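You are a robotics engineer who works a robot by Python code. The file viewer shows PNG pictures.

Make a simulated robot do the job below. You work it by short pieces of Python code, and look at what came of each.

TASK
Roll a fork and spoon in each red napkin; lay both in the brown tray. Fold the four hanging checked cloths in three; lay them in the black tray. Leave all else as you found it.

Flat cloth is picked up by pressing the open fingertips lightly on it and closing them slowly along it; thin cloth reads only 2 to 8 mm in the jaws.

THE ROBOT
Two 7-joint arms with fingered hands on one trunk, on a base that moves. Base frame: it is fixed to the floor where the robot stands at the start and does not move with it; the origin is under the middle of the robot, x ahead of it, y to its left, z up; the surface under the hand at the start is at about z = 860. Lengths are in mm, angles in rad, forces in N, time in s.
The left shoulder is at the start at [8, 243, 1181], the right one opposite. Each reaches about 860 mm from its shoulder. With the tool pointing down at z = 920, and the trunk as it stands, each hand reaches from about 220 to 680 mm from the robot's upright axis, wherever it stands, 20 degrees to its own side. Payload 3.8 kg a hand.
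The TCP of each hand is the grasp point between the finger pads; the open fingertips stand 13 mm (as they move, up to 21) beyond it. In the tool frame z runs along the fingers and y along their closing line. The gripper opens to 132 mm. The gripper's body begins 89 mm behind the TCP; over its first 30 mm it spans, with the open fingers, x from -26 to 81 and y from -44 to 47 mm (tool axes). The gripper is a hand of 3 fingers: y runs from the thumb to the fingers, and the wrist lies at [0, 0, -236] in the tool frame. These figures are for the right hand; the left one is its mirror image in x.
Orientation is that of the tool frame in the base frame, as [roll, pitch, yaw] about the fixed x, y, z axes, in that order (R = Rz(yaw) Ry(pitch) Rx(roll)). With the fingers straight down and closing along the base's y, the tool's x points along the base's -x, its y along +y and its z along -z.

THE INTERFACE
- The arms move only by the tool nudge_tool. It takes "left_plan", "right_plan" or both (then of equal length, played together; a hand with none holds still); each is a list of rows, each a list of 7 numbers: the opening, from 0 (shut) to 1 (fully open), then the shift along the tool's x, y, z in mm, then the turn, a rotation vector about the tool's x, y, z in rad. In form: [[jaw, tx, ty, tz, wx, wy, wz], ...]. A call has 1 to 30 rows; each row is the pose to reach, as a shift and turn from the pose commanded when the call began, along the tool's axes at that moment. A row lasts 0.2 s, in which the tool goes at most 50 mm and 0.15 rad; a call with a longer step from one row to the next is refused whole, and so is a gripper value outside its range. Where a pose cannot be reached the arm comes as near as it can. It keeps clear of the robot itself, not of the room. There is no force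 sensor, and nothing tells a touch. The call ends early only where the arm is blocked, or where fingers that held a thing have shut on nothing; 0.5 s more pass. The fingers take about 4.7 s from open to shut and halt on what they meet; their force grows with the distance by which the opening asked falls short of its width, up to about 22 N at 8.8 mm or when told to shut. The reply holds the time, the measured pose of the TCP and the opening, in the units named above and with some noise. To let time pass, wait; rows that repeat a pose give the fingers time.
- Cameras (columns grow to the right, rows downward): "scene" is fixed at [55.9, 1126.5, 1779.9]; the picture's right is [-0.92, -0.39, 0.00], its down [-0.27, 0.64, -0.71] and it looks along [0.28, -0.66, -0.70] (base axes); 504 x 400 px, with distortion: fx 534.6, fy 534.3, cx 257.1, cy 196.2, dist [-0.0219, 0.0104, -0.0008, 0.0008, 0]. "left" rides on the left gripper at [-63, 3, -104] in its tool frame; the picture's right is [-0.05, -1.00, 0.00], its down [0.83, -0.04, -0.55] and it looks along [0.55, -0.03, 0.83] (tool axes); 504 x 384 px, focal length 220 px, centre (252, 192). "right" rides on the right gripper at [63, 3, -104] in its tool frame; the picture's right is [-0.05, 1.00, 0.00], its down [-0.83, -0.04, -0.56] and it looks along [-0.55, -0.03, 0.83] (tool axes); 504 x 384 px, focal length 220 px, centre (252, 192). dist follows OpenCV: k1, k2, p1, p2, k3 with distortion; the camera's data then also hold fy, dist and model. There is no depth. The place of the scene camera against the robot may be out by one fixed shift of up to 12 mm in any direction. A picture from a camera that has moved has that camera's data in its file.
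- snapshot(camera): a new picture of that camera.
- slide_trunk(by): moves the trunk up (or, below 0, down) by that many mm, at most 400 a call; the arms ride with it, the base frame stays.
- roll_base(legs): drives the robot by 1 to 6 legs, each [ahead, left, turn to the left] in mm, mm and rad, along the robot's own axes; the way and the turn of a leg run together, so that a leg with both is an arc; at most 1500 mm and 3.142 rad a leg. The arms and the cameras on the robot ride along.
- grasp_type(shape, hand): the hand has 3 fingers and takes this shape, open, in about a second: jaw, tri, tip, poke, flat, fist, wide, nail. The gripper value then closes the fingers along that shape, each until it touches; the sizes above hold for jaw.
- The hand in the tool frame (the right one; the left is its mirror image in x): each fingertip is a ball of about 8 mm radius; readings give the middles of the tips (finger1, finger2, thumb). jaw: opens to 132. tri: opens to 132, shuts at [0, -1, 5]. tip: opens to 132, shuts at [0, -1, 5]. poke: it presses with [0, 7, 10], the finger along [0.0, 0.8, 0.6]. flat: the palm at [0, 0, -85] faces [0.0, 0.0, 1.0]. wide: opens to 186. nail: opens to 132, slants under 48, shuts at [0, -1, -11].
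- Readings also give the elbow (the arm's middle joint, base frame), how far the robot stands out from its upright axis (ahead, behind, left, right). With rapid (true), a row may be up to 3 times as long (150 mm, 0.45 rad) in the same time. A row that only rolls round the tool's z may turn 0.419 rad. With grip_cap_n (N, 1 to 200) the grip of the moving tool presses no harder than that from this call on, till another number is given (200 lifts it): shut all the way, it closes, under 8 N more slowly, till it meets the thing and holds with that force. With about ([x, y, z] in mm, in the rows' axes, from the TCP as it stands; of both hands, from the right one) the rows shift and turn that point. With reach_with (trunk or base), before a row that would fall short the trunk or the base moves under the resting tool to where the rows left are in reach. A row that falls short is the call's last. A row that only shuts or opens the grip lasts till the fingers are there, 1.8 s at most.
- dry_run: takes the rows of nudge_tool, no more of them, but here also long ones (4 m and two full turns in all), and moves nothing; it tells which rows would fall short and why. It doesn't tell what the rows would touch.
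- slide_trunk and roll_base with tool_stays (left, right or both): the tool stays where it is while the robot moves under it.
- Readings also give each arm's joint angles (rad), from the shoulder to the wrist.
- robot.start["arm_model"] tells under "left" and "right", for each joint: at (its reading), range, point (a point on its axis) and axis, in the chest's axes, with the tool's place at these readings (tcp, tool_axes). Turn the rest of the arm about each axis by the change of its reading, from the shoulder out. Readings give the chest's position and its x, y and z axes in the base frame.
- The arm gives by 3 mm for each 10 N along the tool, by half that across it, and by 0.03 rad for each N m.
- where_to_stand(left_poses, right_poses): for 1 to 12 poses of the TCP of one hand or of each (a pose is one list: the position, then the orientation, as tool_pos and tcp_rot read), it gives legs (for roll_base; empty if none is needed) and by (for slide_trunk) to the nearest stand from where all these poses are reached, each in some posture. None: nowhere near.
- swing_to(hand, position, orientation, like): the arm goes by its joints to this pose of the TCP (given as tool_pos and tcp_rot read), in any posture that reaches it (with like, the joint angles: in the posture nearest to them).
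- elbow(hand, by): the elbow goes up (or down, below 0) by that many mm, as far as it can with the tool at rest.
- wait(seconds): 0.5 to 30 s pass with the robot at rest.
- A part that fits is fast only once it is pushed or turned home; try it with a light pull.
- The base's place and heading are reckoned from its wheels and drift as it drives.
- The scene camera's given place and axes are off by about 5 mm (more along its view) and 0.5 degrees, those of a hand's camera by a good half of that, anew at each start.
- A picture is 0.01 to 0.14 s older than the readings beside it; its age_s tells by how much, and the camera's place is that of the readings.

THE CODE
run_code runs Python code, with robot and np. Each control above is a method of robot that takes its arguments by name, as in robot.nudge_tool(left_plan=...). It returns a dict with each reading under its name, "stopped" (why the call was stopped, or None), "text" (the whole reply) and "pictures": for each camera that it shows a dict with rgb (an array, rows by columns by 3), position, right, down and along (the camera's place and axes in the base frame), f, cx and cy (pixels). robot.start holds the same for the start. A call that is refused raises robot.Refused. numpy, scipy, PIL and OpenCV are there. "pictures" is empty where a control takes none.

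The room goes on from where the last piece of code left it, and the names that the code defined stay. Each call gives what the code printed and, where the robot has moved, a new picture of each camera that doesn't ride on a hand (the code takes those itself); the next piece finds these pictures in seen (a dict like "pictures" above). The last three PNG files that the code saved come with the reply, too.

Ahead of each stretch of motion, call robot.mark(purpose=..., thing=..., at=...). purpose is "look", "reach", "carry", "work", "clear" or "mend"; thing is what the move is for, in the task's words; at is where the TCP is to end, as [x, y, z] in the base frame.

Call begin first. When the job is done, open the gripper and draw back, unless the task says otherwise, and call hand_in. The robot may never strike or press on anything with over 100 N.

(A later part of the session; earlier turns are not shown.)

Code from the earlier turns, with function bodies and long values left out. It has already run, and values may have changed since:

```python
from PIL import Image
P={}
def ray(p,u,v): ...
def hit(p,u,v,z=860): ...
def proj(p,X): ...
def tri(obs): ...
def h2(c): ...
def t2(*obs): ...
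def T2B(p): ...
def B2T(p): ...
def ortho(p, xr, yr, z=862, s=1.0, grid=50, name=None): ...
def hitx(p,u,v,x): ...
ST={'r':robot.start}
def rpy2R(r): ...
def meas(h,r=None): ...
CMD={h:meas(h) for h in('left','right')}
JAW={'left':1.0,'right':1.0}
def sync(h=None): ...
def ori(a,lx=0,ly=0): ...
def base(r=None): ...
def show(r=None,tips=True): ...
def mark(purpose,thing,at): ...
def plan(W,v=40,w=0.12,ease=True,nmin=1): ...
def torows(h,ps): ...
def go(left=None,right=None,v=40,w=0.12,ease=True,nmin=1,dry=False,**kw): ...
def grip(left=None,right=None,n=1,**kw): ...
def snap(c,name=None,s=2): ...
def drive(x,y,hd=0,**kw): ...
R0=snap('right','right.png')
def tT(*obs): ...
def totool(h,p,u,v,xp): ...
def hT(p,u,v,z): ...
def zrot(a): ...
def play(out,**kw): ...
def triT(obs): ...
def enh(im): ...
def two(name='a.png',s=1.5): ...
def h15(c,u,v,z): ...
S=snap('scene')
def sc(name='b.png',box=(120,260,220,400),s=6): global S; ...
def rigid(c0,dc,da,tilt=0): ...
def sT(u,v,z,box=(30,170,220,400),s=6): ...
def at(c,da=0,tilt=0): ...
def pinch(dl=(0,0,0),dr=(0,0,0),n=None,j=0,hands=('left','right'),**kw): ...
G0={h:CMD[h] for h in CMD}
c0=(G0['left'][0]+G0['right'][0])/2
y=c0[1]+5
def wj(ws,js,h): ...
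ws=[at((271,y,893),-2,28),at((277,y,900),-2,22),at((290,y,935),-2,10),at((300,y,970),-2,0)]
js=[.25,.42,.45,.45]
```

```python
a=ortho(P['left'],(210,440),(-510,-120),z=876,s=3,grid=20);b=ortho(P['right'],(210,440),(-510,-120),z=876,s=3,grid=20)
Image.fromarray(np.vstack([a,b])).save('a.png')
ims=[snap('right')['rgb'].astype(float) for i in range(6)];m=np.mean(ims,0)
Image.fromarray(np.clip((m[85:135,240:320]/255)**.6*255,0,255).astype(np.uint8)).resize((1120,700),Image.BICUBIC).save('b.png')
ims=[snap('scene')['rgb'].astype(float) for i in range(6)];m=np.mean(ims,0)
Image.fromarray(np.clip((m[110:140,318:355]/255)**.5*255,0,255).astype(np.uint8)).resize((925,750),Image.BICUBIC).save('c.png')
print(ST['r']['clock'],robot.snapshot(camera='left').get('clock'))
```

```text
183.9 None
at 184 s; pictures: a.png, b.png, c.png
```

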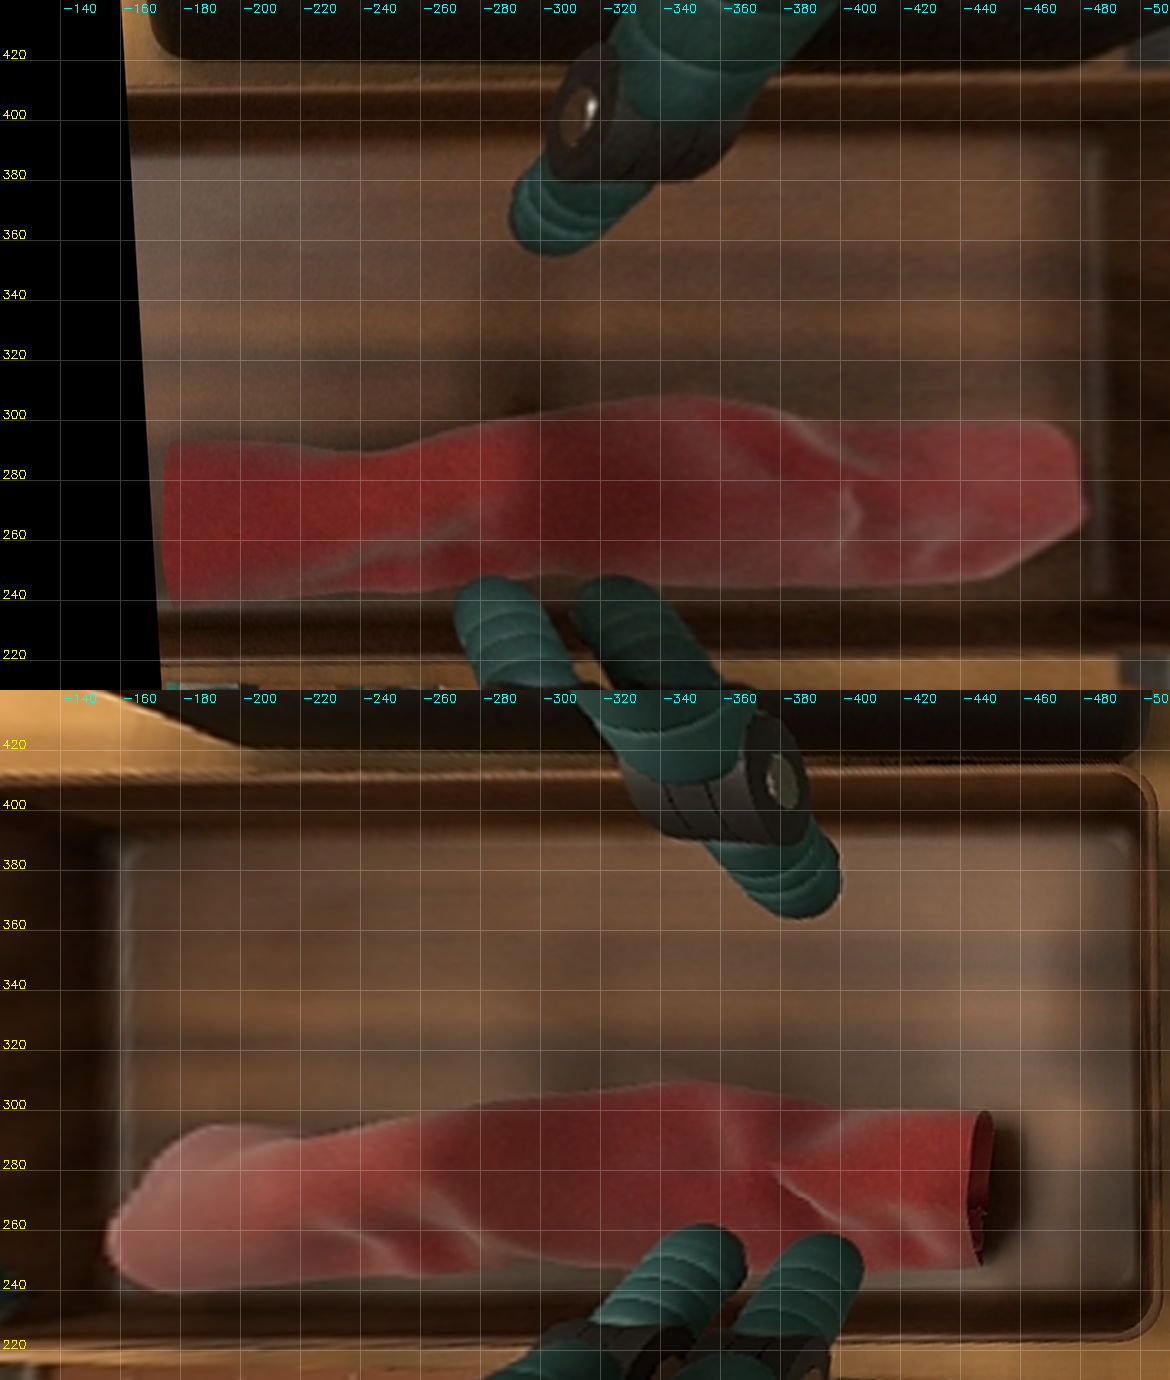

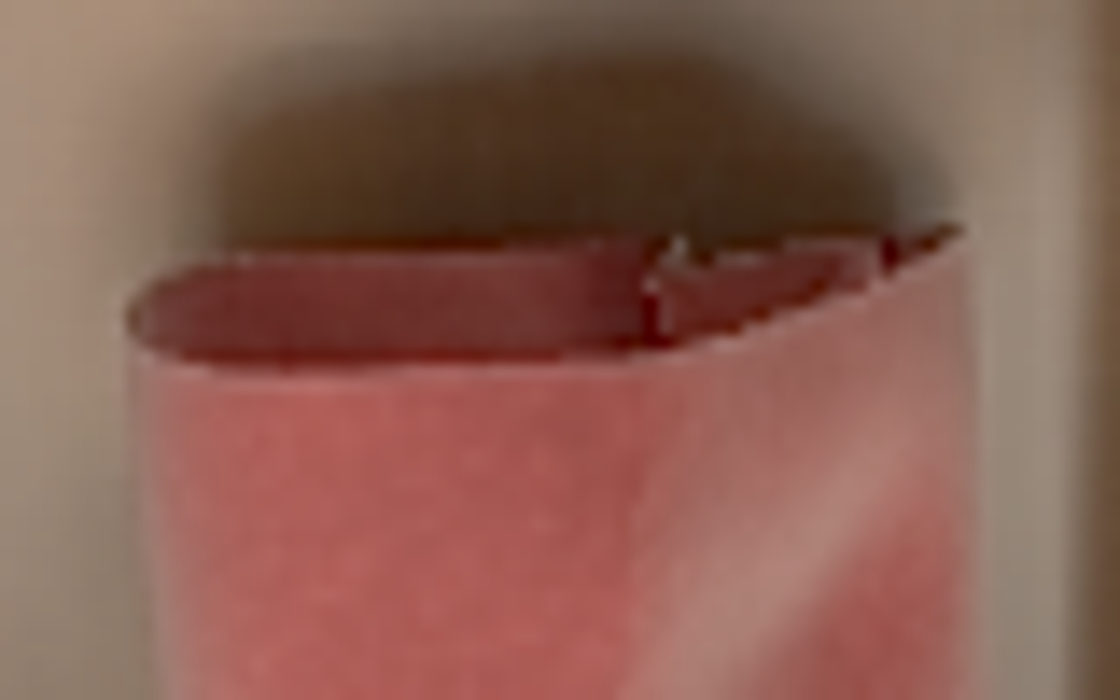

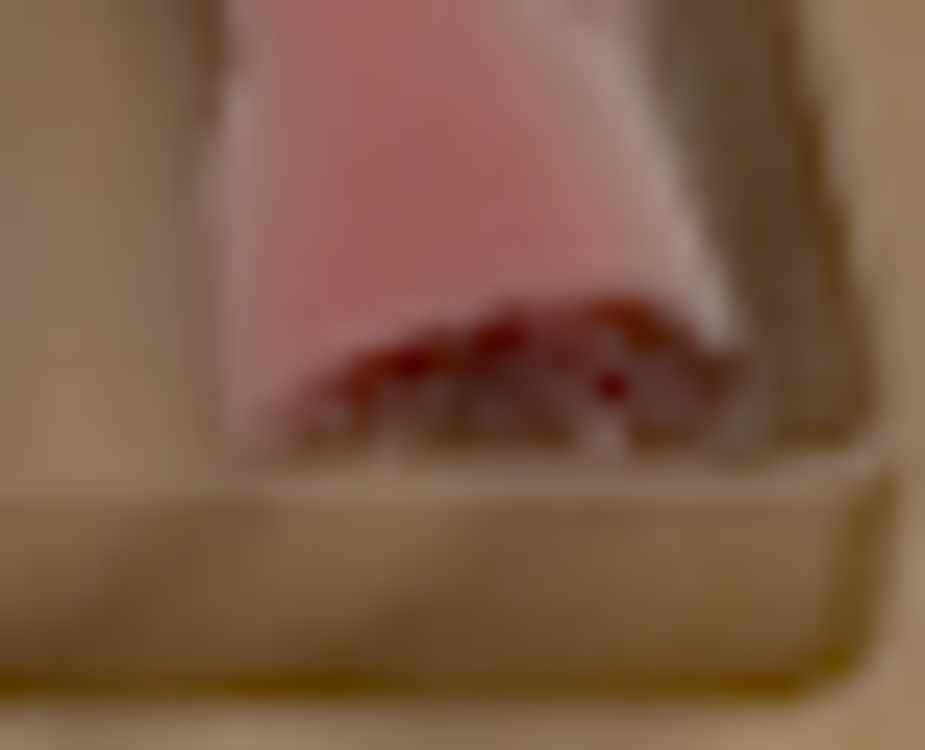

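```python
mark('reach','second spoon',[600,303,925])
r=drive(0,400);show(tips=False)
Lw=[([380,470,965],ori(180),.3),([470,500,950],ori(180,-4),.17)]
Rw=[([450,275,960],ori(180,-10),.3),([600,303,925],ori(180,-22),.17)]
go(left=Lw,right=Rw,v=32,dry=True)
two('b.png')
```

```text
STOPPED stopped in leg 1: the robot was blocked (the scanner: something stands in the base's way); the commanded pose is now the measured one
left [303.5 381.5 967.3] err [0. 0. 0.] 0.0 gap 58.7 q [1.55, 0.64, -1.21, 2.13, -1.58, 1.62, 1.81] elb [ 346.3  675.3 1190.2]
right [302.  207.5 972.2] err [0. 0. 0.] 0.0 gap 58.7 q [1.52, 1.14, -1.26, 2.34, 1.67, -1.49, -1.55] elb [ 261.6  -85.6 1233.1]
t 194.1 base [3.657, 365.892, -0.015] chest [ -15.4  368.3 1184. ]
11 rows; every row is in reach
left fingertips at the last pose, as now bent (base frame): [[217.0, 635.0, 944.0], [226.0, 612.0, 945.0], [292.0, 651.0, 951.0]]
right fingertips at the last pose, as now bent (base frame): [[423.0, 478.0, 908.0], [414.0, 500.0, 908.0], [483.0, 514.0, 937.0]]
at 194 s; pictures: scene, b.png
```

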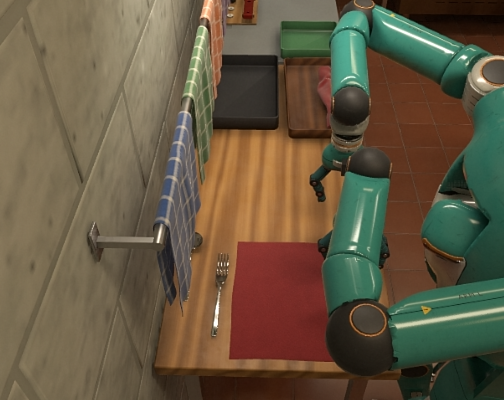

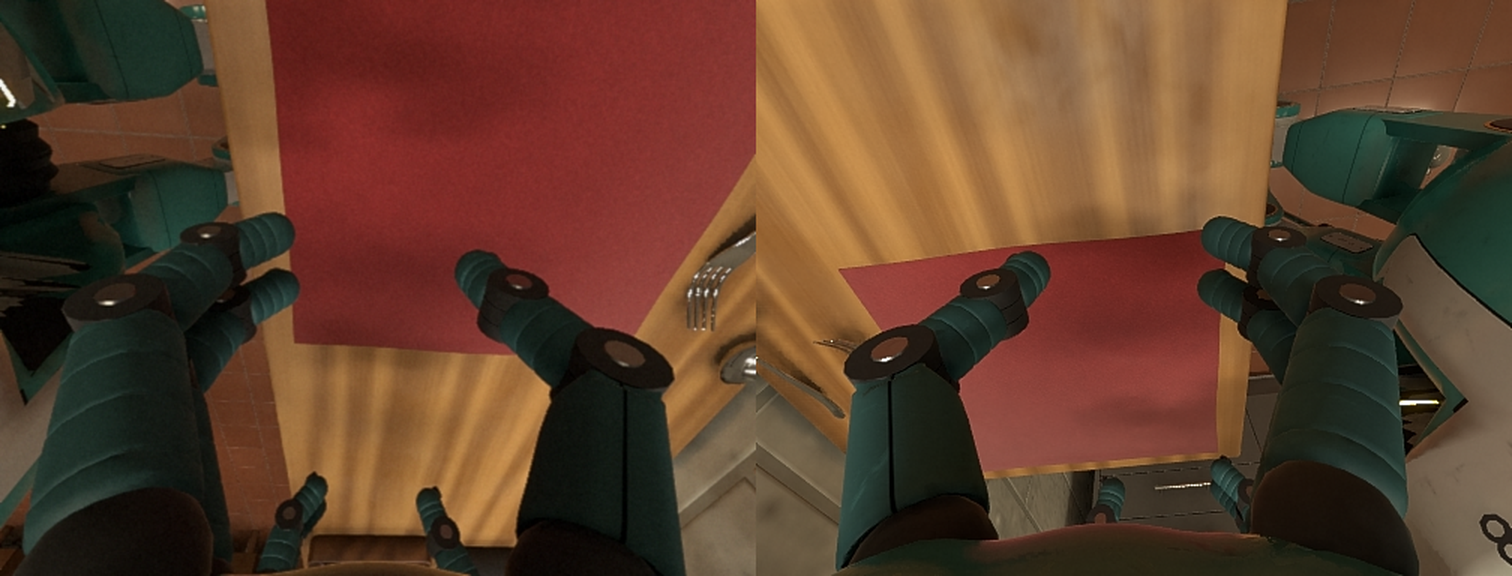

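```python
print(ST['r']['text'][-700:])
print('L',[h15('left',*p,860)[:2] for p in [(294,343),(267,0),(510,355),(207,0),(295,535)]])
print('R',[h15('right',*p,861)[:2] for p in [(838,268),(1200,231),(1218,455),(1240,457),(1287,0)]])
print('spoon end',h15('right',843,415,863),'bowl',h15('left',742,362,870),'tines',h15('left',703,328,878))
```

```text
1190.2]
right_tool_pos: [205.5, 303.4, 972.2]
right_tcp_rot: [3.109, -0.007, -1.279]
right_finger_gap: 58.7
right_shape: jaw
right_fingertips: [[12.0, 37.4, 4.9], [-11.1, 37.0, 5.2], [0.0, -38.0, 3.7]]
right_joint angles: [1.522, 1.143, -1.262, 2.34, 1.674, -1.489, -1.553]
right_elbow: [274.8, 15.8, 1233.1]
trunk travel left (down, up): [-482.0, -1.0]
robot x, y, heading: [-130.1, 342.0, 0.359]
stands out: [400.0, 280.0, 370.0, 520.0]
chest position: [-148.7, 337.3, 1184.0]
chest axes: [[0.9294, 0.35, -0.1173], [-0.3524, 0.9359, 0.0], [0.1097, 0.0413, 0.9931]]
stopped in leg 1: the robot was blocked (the scanner: something stands in the base's way); the commanded pose is now the measured one
L [array([237.7, 245.3]), array([246.1, 469.2]), array([426.6, 238.4]), array([217.1, 468. ]), array([ 202. , -142.2])]
R [array([521.6, 236.5]), array([258.4, 246.6]), array([244.6, 536.2]), array([218.4, 545.6]), array([211.5, 127.5])]
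spoon end [615.8 389.8 863. ] bowl [622.4 247.6 870. ] tines [555.9 289.8 878. ]
at 194 s; pictures: none, as the robot has not moved
```

```python
Lw=[([380,455,965],ori(180),.3),([490,470,945],ori(180,-4),.17)]
Rw=[([450,270,960],ori(180,-10),.3),([598,297,922],ori(180,-22),.17)]
go(left=Lw,right=Rw,v=30);show();Lp,Rp=two('b.png');snap('right','a.png');snap('left','c.png');
```

```text
left [489.9 470.  947.4] err [-0.1 -0.   2.4] 0.1 gap 22.1 q [1.48, 0.8, -1.2, 1.66, -1.68, 1.55, 1.16] elb [ 328.7  731.5 1183. ]
   tips [[-12.4, 19.8, 4.7], [11.7, 20.9, 5.4], [0.7, -20.2, 3.8]]
right [598.3 297.  924.5] err [ 0.3 -0.   2.5] 0.1 gap 22.0 q [1.56, 0.62, -1.38, 1.38, 1.21, -1.25, -2.0] elb [ 338.6   55.2 1185.1]
   tips [[12.3, 19.0, 4.9], [-11.8, 19.0, 5.2], [-0.7, -19.2, 3.8]]
t 197.4 base [3.657, 365.892, -0.015] chest [ -15.1  368.3 1183.8]
at 197 s; pictures: scene, b.png, a.png, c.png
```

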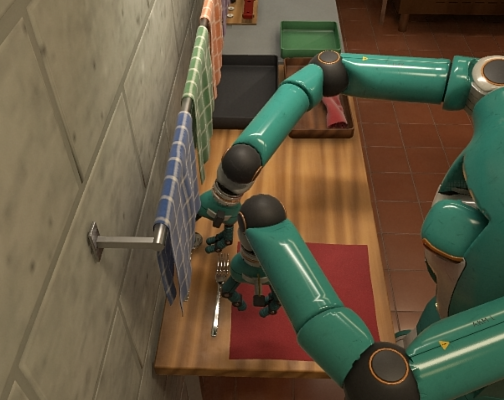

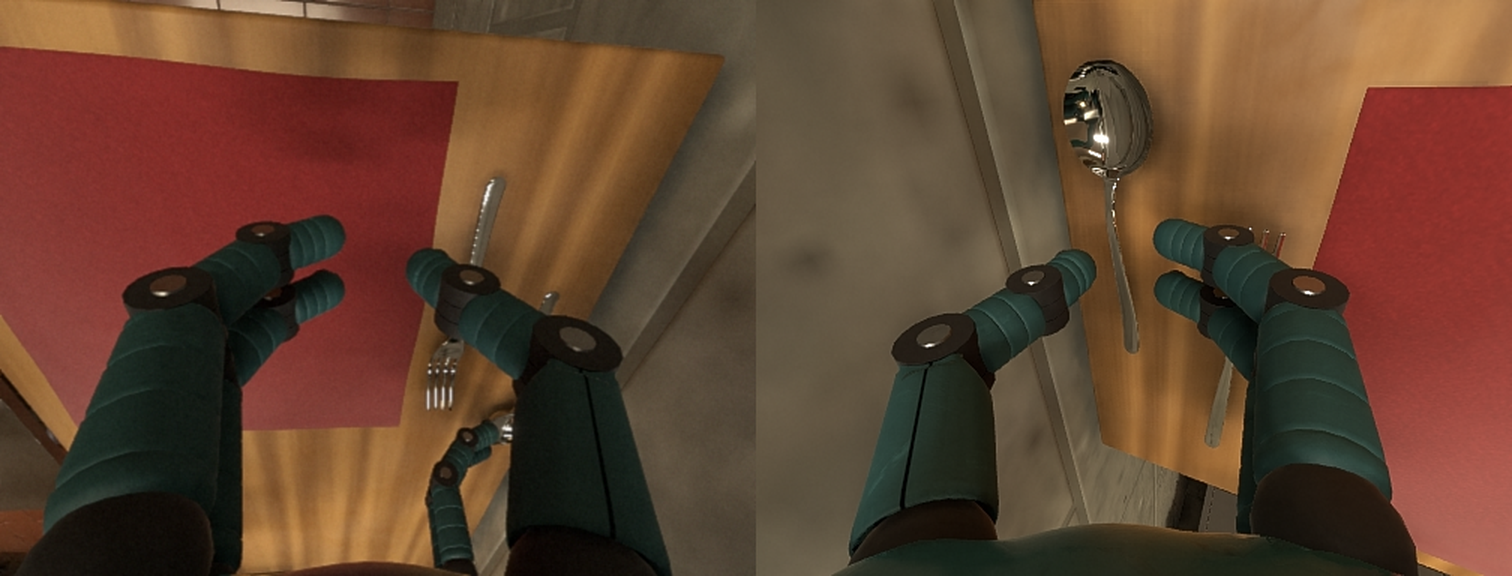

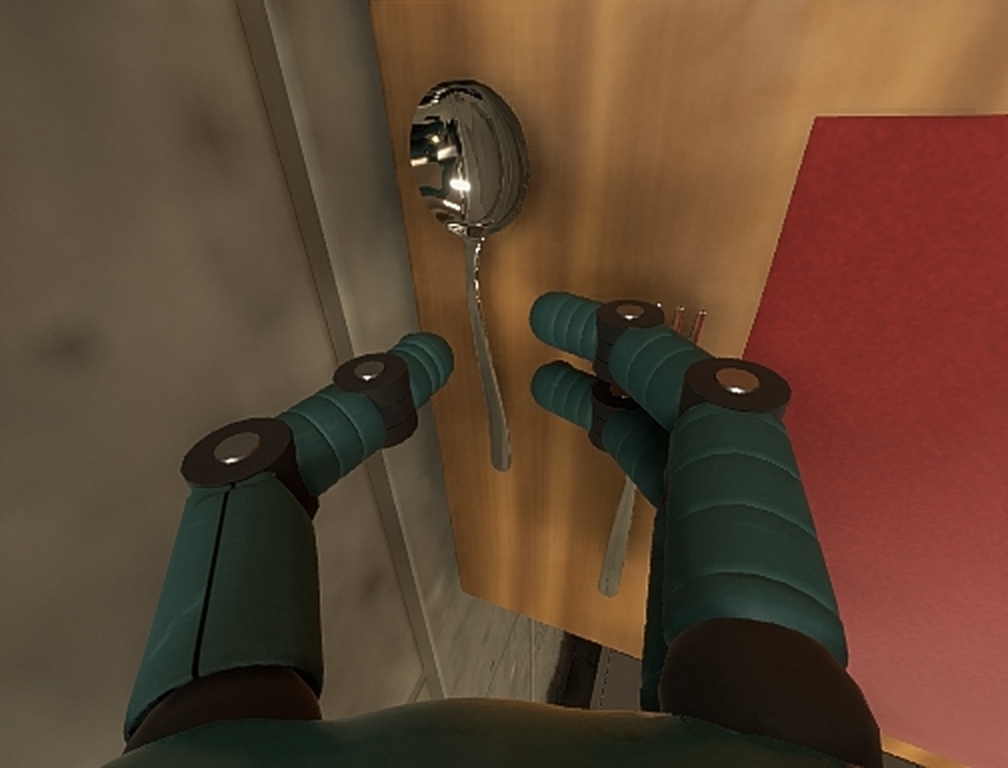

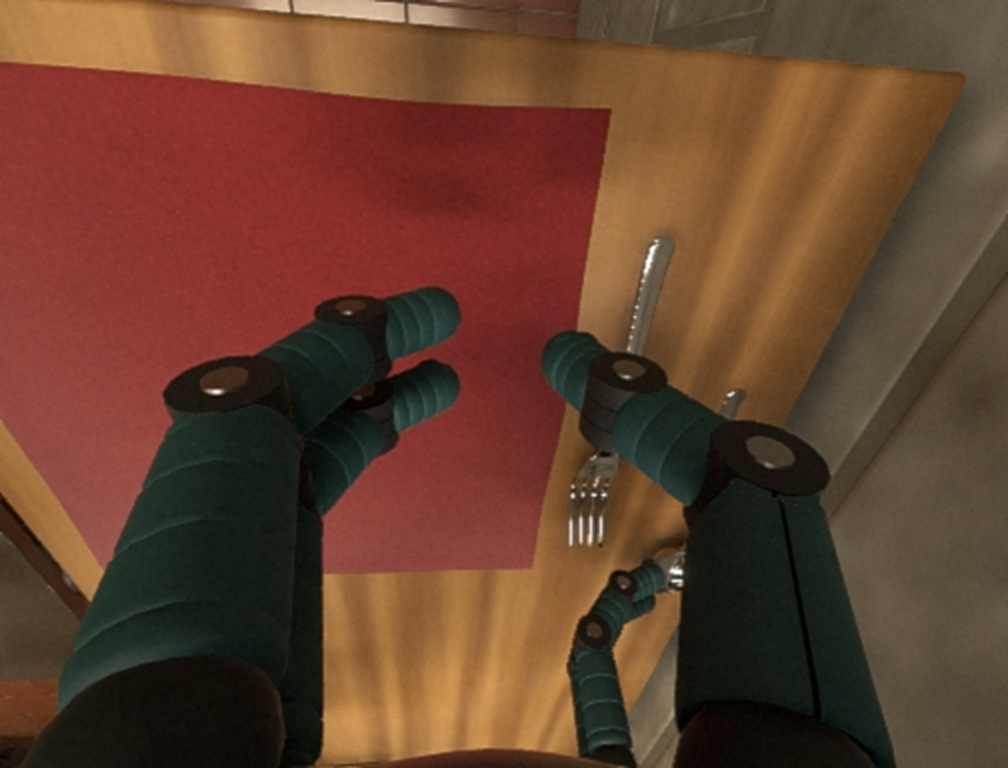

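```python
sync();Rp=P['right'];Lp=P['left']
print('spoon',[hT(Rp,*uv,z) for uv,z in [((455,82),871),((470,158),871),((474,236),872),((474,290),876),((487,360),872),((501,469),863)]])
print('table back',hT(Rp,372,0,861),hT(Rp,461,592,861),hT(Lp,963,75,859),hT(Lp,790,420,859))
print('fork',[hT(Lp,*uv,z) for uv,z in [((662,238),861),((636,345),864),((605,455),870),((586,546),878)]], hT(Rp,607,597,863),hT(Rp,681,308,879))
# wall joint line (horizontal, along Y) from two cameras
def line_xz(obs):
    A=[];b=[]
    for p,u,v in obs:
        o,d=ray(p,u,v);o=B2T(o);d=B2T(d);n=np.array([d[2],-d[0]]);n/=np.linalg.norm(n);A.append(n);b.append(n@o[[0,2]])
    return np.linalg.lstsq(np.array(A),np.array(b),rcond=None)[0]
print('joint upper edge',line_xz([(Rp,h2(237),0),(Rp,h2(340),h2(380)),(Lp,h2(1005),h2(275)),(Lp,h2(835),h2(505))]))
print('joint lower edge',line_xz([(Rp,h2(277),0),(Rp,h2(355),h2(340)),(Lp,h2(1005),h2(210)),(Lp,h2(830),h2(478))]))
print(line_xz([(R0,h2(500),h2(541)),(Rp,h2(237),0)]))
```

```text
spoon [array([634.8, 231.6, 871. ]), array([631.9, 252.9, 871. ]), array([632.4, 278.5, 872. ]), array([632.4, 297.9, 876. ]), array([631.4, 331.2, 872. ]), array([633.1, 405.2, 863. ])]
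table back [667.5 207.9 861. ] [675.6 549.7 861. ] [666.8 546.2 859. ] [669.4 380.1 859. ]
fork [array([564.2, 482.7, 861. ]), array([562.9, 431.5, 864. ]), array([557.9, 364.2, 870. ]), array([556.2, 293.5, 878. ])] [569.2 490.4 863. ] [557.5 295.1 879. ]
joint upper edge [697.8 889.7]
joint lower edge [686.7 885.2]
[760.9 827.8]
at 197 s; pictures: none, as the robot has not moved
```

```python
go(right=[([622,302,900],ori(180,-19),.15),([630,303,887],None,.15),([630.5,303,880.5],None,.15)],v=[14,8,4]);show();snap('right','a.png');
```

```text
left [489.7 470.1 947.6] err [-0.1  0.2  0.2] 0.0 gap 22.1 q [1.48, 0.8, -1.2, 1.66, -1.68, 1.55, 1.16] elb [ 328.7  731.5 1183. ]
   tips [[-12.4, 19.8, 4.7], [11.7, 20.9, 5.4], [0.7, -20.2, 3.8]]
right [630.6 302.7 880.7] err [ 0.1 -0.3  0.2] 0.2 gap 20.0 q [1.52, 0.47, -1.38, 1.06, 1.26, -1.19, -2.19] elb [ 343.    96.6 1156.2]
   tips [[12.0, 18.6, 4.2], [-11.7, 18.3, 5.2], [-0.5, -19.5, 4.0]]
t 199.3 base [3.657, 365.892, -0.015] chest [ -15.2  368.2 1183.8]
at 199 s; pictures: scene, a.png
```

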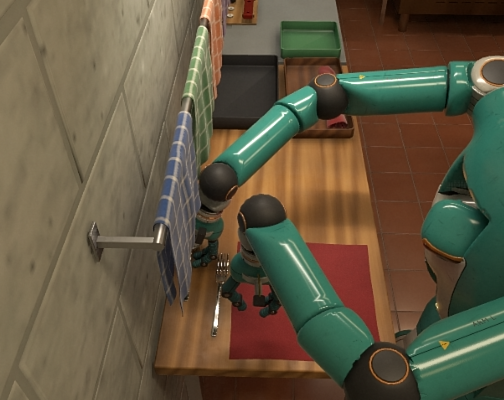

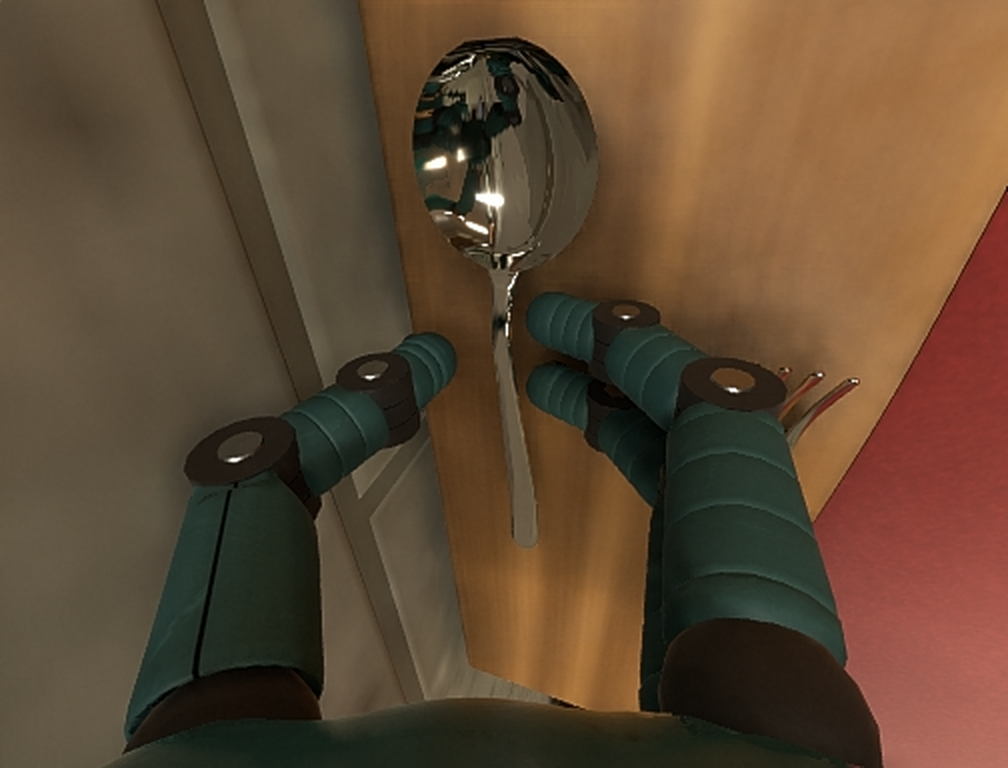

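```python
go(right=[([629,303,877.5],None,0)],v=.8,ease=False,grip_cap_n=8);grip(right=0);show();snap('right','a.png')
mark('carry','second spoon',[620,303,900])
go(right=[([624,303,900],None,0)],v=7);show();snap('right','b.png');
```

```text
left [489.8 470.1 947.4] err [-0.1  0.1  0. ] 0.0 gap 22.1 q [1.48, 0.8, -1.2, 1.66, -1.68, 1.55, 1.16] elb [ 328.7  731.5 1183. ]
   tips [[-12.4, 19.8, 4.7], [11.7, 20.9, 5.4], [0.7, -20.2, 3.8]]
right [628.9 302.9 876.7] err [-0.1 -0.1 -0.8] 0.2 gap 0.0 q [1.51, 0.47, -1.38, 1.07, 1.25, -1.19, -2.18] elb [ 342.4   95.7 1154.1]
   tips [[12.0, 4.8, 5.6], [-12.7, 4.9, 4.4], [0.0, -4.8, 2.9]]
t 202.2 base [3.657, 365.892, -0.015] chest [ -15.1  368.3 1183.7]
left [489.8 470.1 947.4] err [-0.1  0.1  0. ] 0.0 gap 22.1 q [1.48, 0.8, -1.2, 1.66, -1.68, 1.55, 1.16] elb [ 328.7  731.5 1183. ]
   tips [[-12.4, 19.8, 4.7], [11.7, 20.9, 5.4], [0.7, -20.2, 3.8]]
right [624.2 303.  899.7] err [ 0.2  0.  -0.3] 0.2 gap 0.0 q [1.54, 0.51, -1.36, 1.13, 1.26, -1.23, -2.16] elb [ 343.7   87.8 1167.1]
   tips [[12.0, 4.8, 5.6], [-12.1, 4.1, 5.4], [0.2, -4.5, 3.9]]
t 203.6 base [3.657, 365.892, -0.015] chest [ -15.   368.2 1183.7]
at 204 s; pictures: scene, a.png, b.png
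```

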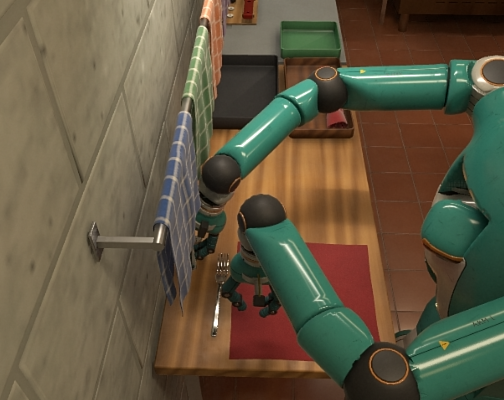

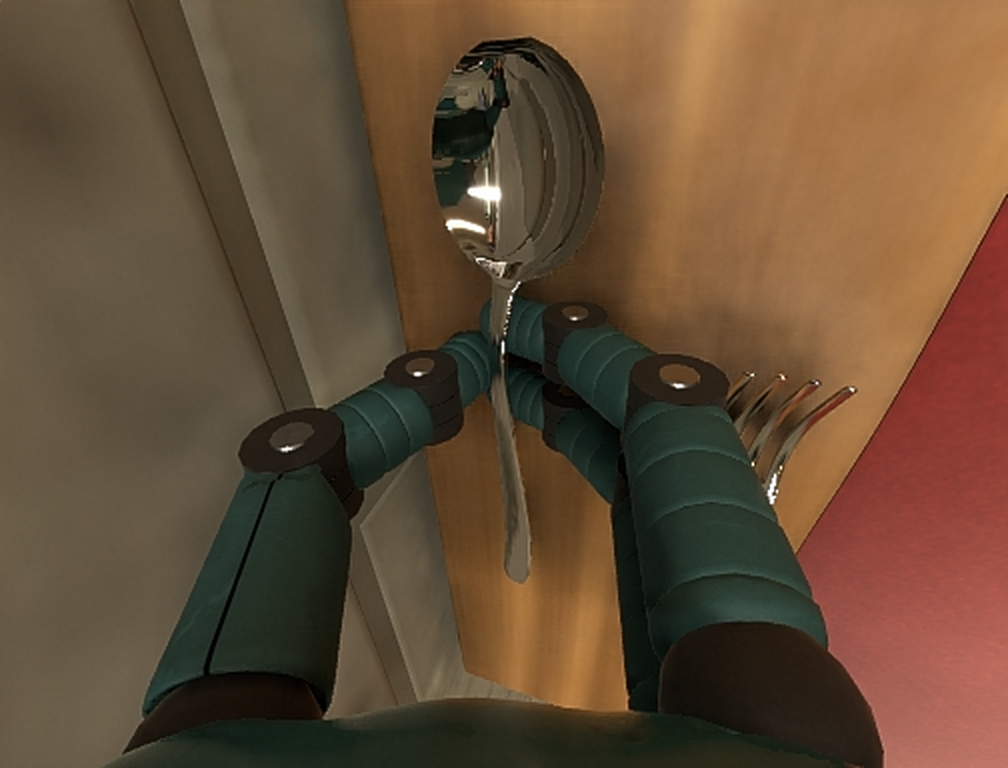

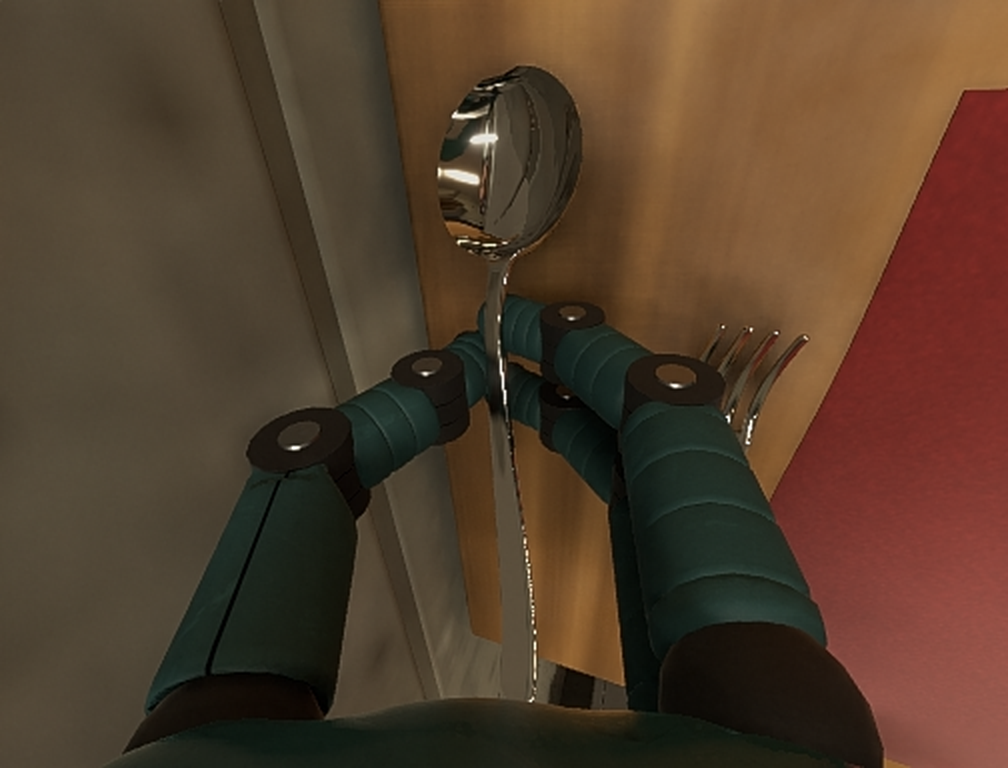

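```python
mark('mend','second spoon',[622,293,877])
go(right=[([618,302,878],None,0)],v=8)
go(right=[([618,302,878.5],None,.11),([618,302,879],None,.11)],v=.25,ease=False);Rp=snap('right','a.png');show()
```

```text
left [489.7 470.  947.2] err [-0.2  0.1 -0.2] 0.0 gap 22.1 q [1.48, 0.8, -1.2, 1.66, -1.68, 1.55, 1.16] elb [ 328.7  731.5 1183. ]
   tips [[-12.4, 19.8, 4.7], [11.7, 20.9, 5.4], [0.7, -20.2, 3.8]]
right [618.5 302.1 879.3] err [0.5 0.1 0.3] 0.2 gap 15.8 q [1.51, 0.51, -1.38, 1.15, 1.24, -1.21, -2.14] elb [ 342.2   86.3 1156.1]
   tips [[12.1, 15.1, 4.7], [-12.7, 16.1, 5.7], [0.4, -15.8, 3.7]]
t 206.5 base [3.657, 365.892, -0.015] chest [ -15.2  368.2 1183.8]
at 206 s; pictures: scene, a.png
```

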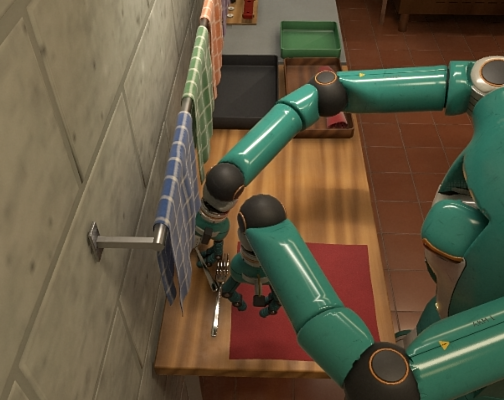

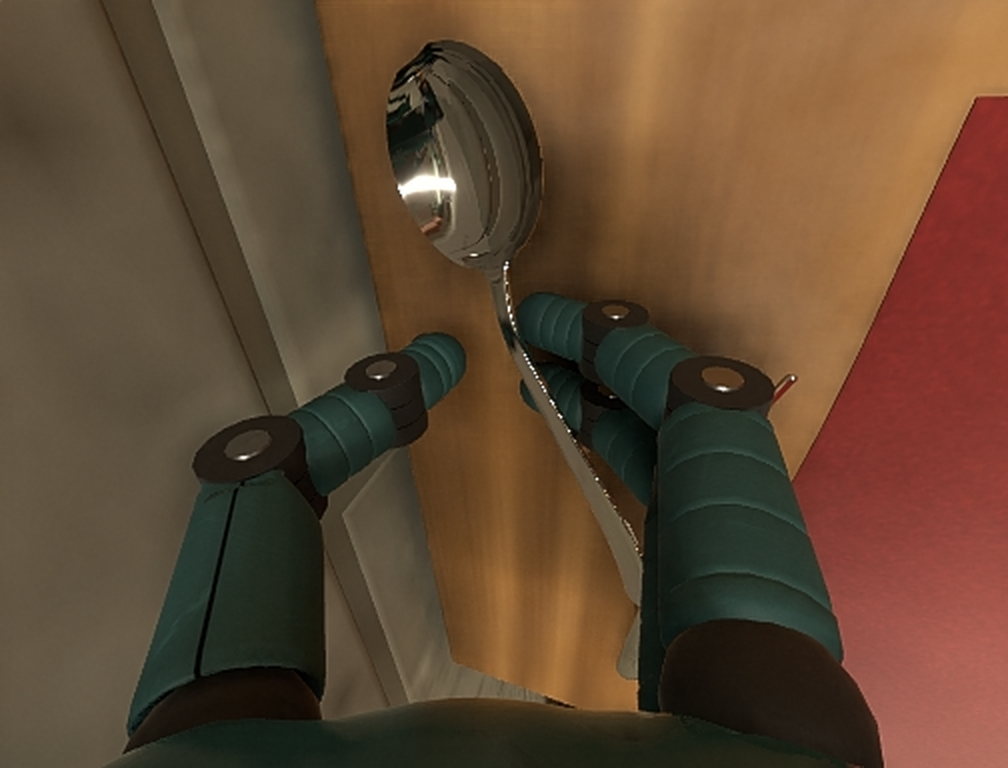

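```python
print([hT(Rp,*uv,z) for uv,z in [((440,41),871),((465,155),871),((497,268),872),((515,345),877),((635,590),875)]])
go(right=[([619,290,878.5],ori(184,-17),.13)],v=6);Rp=snap('right','a.png');show()
print([hT(Rp,*uv,z) for uv,z in [((497,268),872)]])
```

```text
[array([633.4, 230.5, 871. ]), array([630.1, 251.9, 871. ]), array([623.4, 278.3, 872. ]), array([617.6, 297.7, 877. ]), array([575.3, 396.8, 875. ])]
left [489.5 470.2 947.4] err [-0.3  0.2  0. ] 0.0 gap 22.1 q [1.48, 0.8, -1.2, 1.66, -1.68, 1.55, 1.16] elb [ 328.7  731.5 1183. ]
   tips [[-12.4, 19.8, 4.7], [11.7, 20.9, 5.4], [0.7, -20.2, 3.8]]
right [619.  291.7 879.5] err [0.  1.7 1. ] 0.4 gap 18.4 q [1.5, 0.52, -1.37, 1.11, 1.29, -1.22, -2.27] elb [ 341.5   82.1 1156. ]
   tips [[12.4, 17.7, 4.8], [-12.7, 16.1, 5.7], [-0.3, -17.1, 3.9]]
t 207.4 base [3.657, 365.892, -0.015] chest [ -15.4  368.4 1183.8]
[array([625.3, 268.1, 872. ])]
at 207 s; pictures: scene, a.png
```

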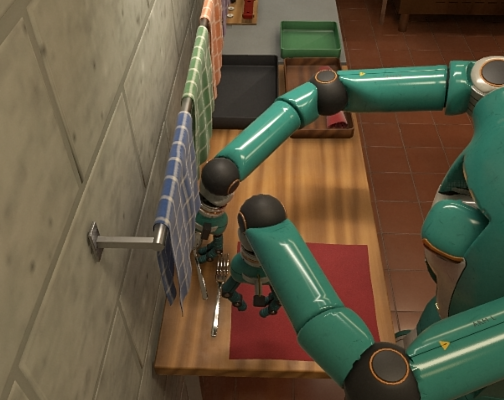

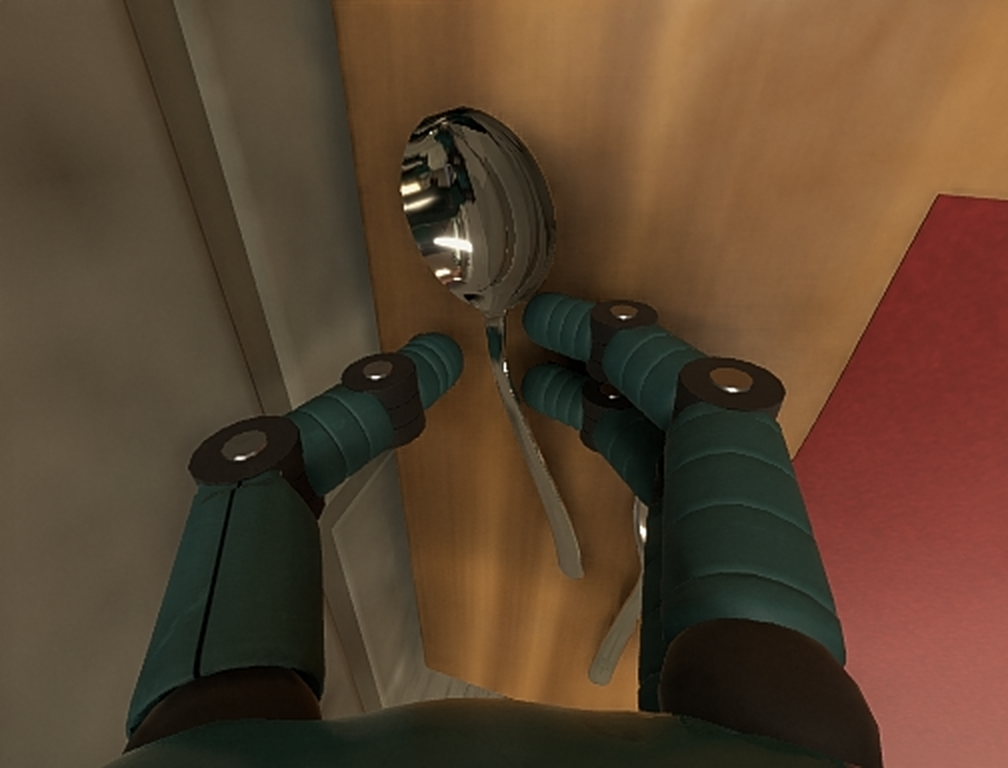

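```python
go(right=[([619,292,876.5],ori(188,-17),0)],v=.8,ease=False,grip_cap_n=8);grip(right=0);show();snap('right','a.png')
mark('carry','second spoon',[610,292,905])
go(right=[([612,292,905],None,0)],v=7);show();snap('right','b.png');
```

```text
left [489.8 470.  947.8] err [-0.1  0.   0.4] 0.1 gap 22.1 q [1.47, 0.8, -1.2, 1.65, -1.68, 1.55, 1.16] elb [ 327.3  731.1 1183.1]
   tips [[-12.4, 19.8, 4.7], [11.7, 20.9, 5.4], [0.7, -20.2, 3.8]]
right [619.2 291.6 876.5] err [ 0.2 -0.4  0. ] 0.2 gap 4.9 q [1.51, 0.51, -1.4, 1.11, 1.3, -1.2, -2.33] elb [ 341.5   84.4 1159.9]
   tips [[11.5, 8.6, 4.4], [-11.3, 7.7, 4.1], [0.0, -7.6, 3.3]]
t 209.8 base [3.657, 365.892, -0.015] chest [ -15.8  368.3 1184.2]
left [489.8 470.1 947.4] err [-0.1  0.1  0. ] 0.0 gap 22.1 q [1.47, 0.8, -1.2, 1.65, -1.68, 1.55, 1.16] elb [ 327.3  731.1 1183.1]
   tips [[-12.4, 19.8, 4.7], [11.7, 20.9, 5.4], [0.7, -20.2, 3.8]]
right [612.5 291.7 904.6] err [ 0.5 -0.3 -0.4] 0.1 gap 0.0 q [1.55, 0.56, -1.38, 1.18, 1.32, -1.25, -2.3] elb [ 341.2   75.7 1175. ]
   tips [[13.1, 5.7, 3.9], [-11.7, 6.6, 3.7], [0.2, -5.3, 3.7]]
t 211.4 base [3.657, 365.892, -0.015] chest [ -15.6  368.2 1184.2]
at 211 s; pictures: scene, a.png, b.png
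```

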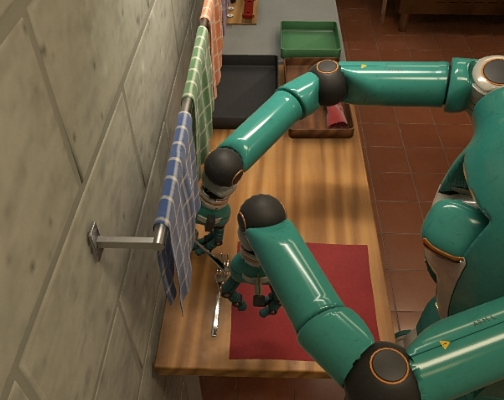

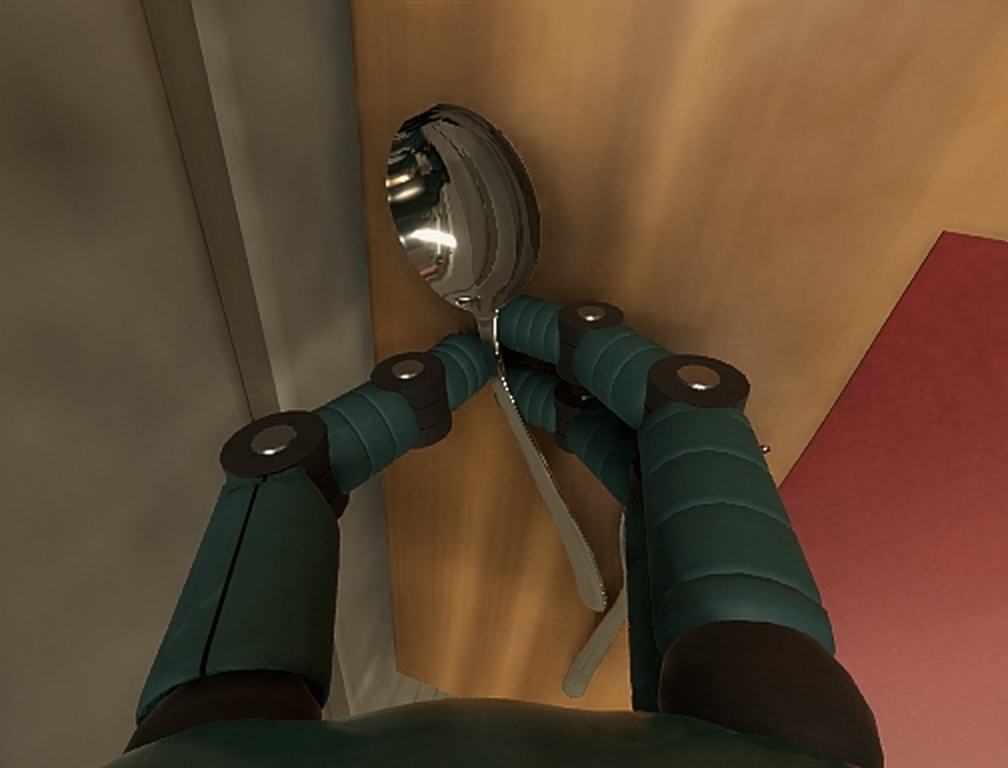

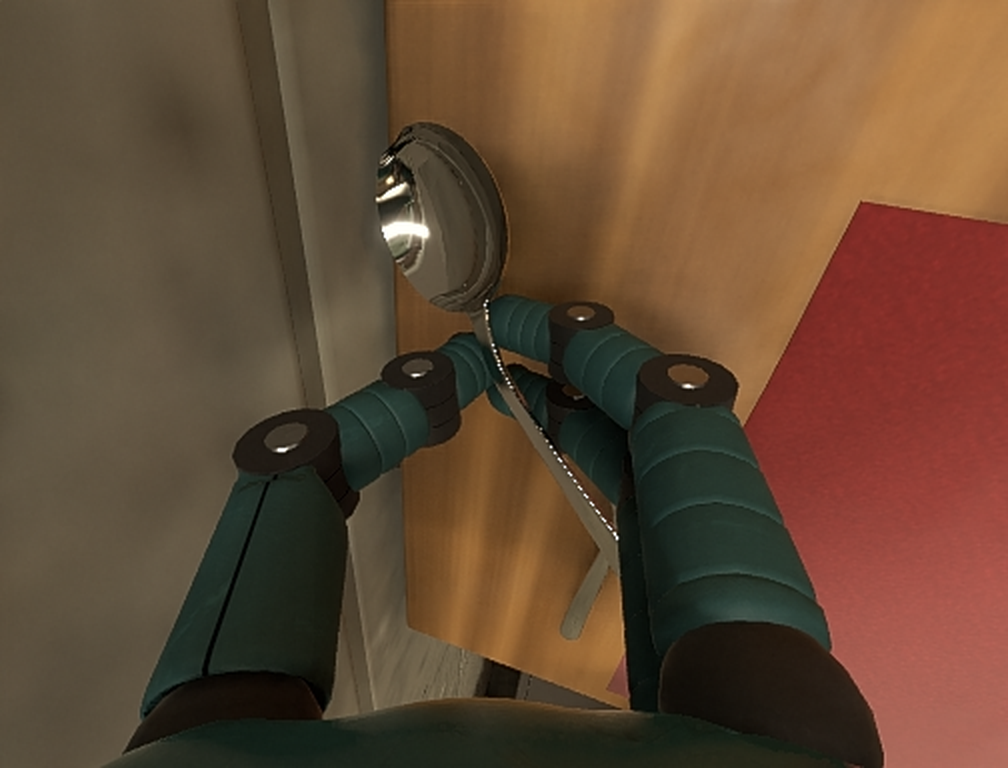

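```python
Lp=snap('left');Rp=snap('right')
Image.fromarray(Lp['rgb'][200:330,260:380]).resize((840,910),Image.BICUBIC).save('a.png');sc('b.png',(200,300,170,260),9)
for z in (870,880,890,900): print(z,hT(Rp,420,122,z),hT(Rp,478,312,z),hT(Rp,615,555,z))
```

```text
870 [655.1 239.3 870. ] [634.  294.9 870. ] [562.8 398.  870. ]
880 [650.2 238.5 880. ] [630.6 290.1 880. ] [564.6 385.6 880. ]
890 [645.3 237.8 890. ] [627.3 285.3 890. ] [566.5 373.2 890. ]
900 [640.4 237.1 900. ] [623.9 280.4 900. ] [568.4 360.7 900. ]
at 211 s; pictures: a.png, b.png
```

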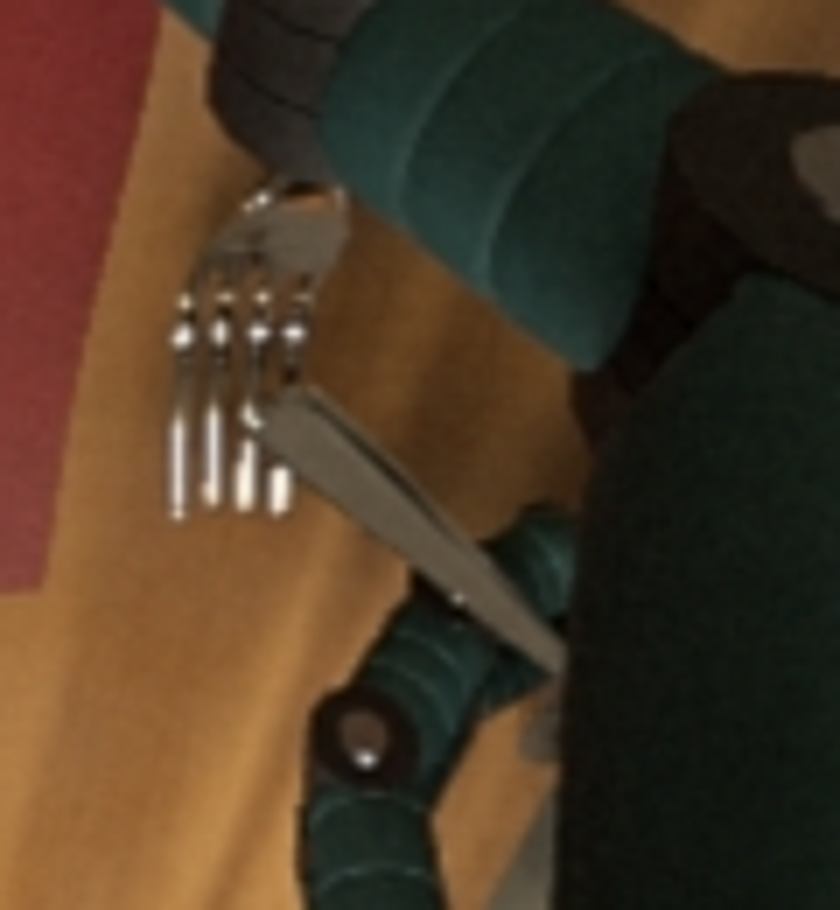

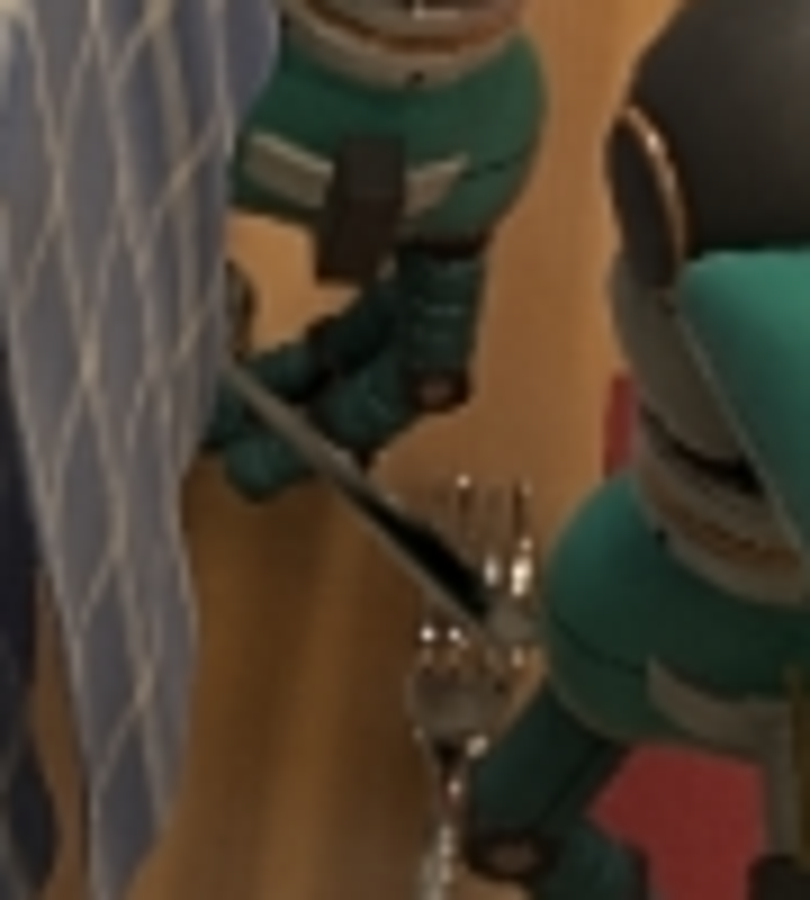

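```python
E,e=triT([(Lp,299.3,258.6),(S,226.7,270)]);print(E,e)
Rw=[([560,292,912],ori(180,-12),0),([470,298,914],ori(168,-6),0),([400,330,910],ori(160,-4),0),([366,368,905],ori(158,-3),0)]
Lw=[([495,475,950],None,.17),([505,470,950],None,.17),([535,425,940],None,.16),([553,388,915],ori(178,-4),.16)]
mark('carry','second spoon',[366,368,905])
go(left=Lw,right=Rw,v=17,w=.06);show();Lp,Rp=two('b.png');snap('right','a.png');snap('left','c.png');
```

```text
[543.8 360.8 911.6] [1.1, 1.1]
left [553.2 388.1 915.2] err [0.2 0.1 0.2] 0.4 gap 21.4 q [1.54, 0.46, -1.25, 1.16, -1.72, 1.49, 0.98] elb [ 352.1  624.5 1166. ]
   tips [[-12.4, 17.9, 5.1], [11.7, 19.2, 5.1], [0.7, -20.2, 3.8]]
right [366.  368.  903.7] err [ 0.   0.  -1.3] 0.4 gap 0.0 q [1.53, 0.56, -1.36, 1.9, 1.4, -1.49, -1.13] elb [ 340.6   71.9 1167.8]
   tips [[13.1, 5.7, 3.9], [-12.2, 4.7, 4.1], [0.2, -5.3, 3.7]]
t 215.3 base [3.657, 365.892, -0.015] chest [ -15.1  368.3 1183.8]
at 215 s; pictures: scene, b.png, a.png, c.png
```

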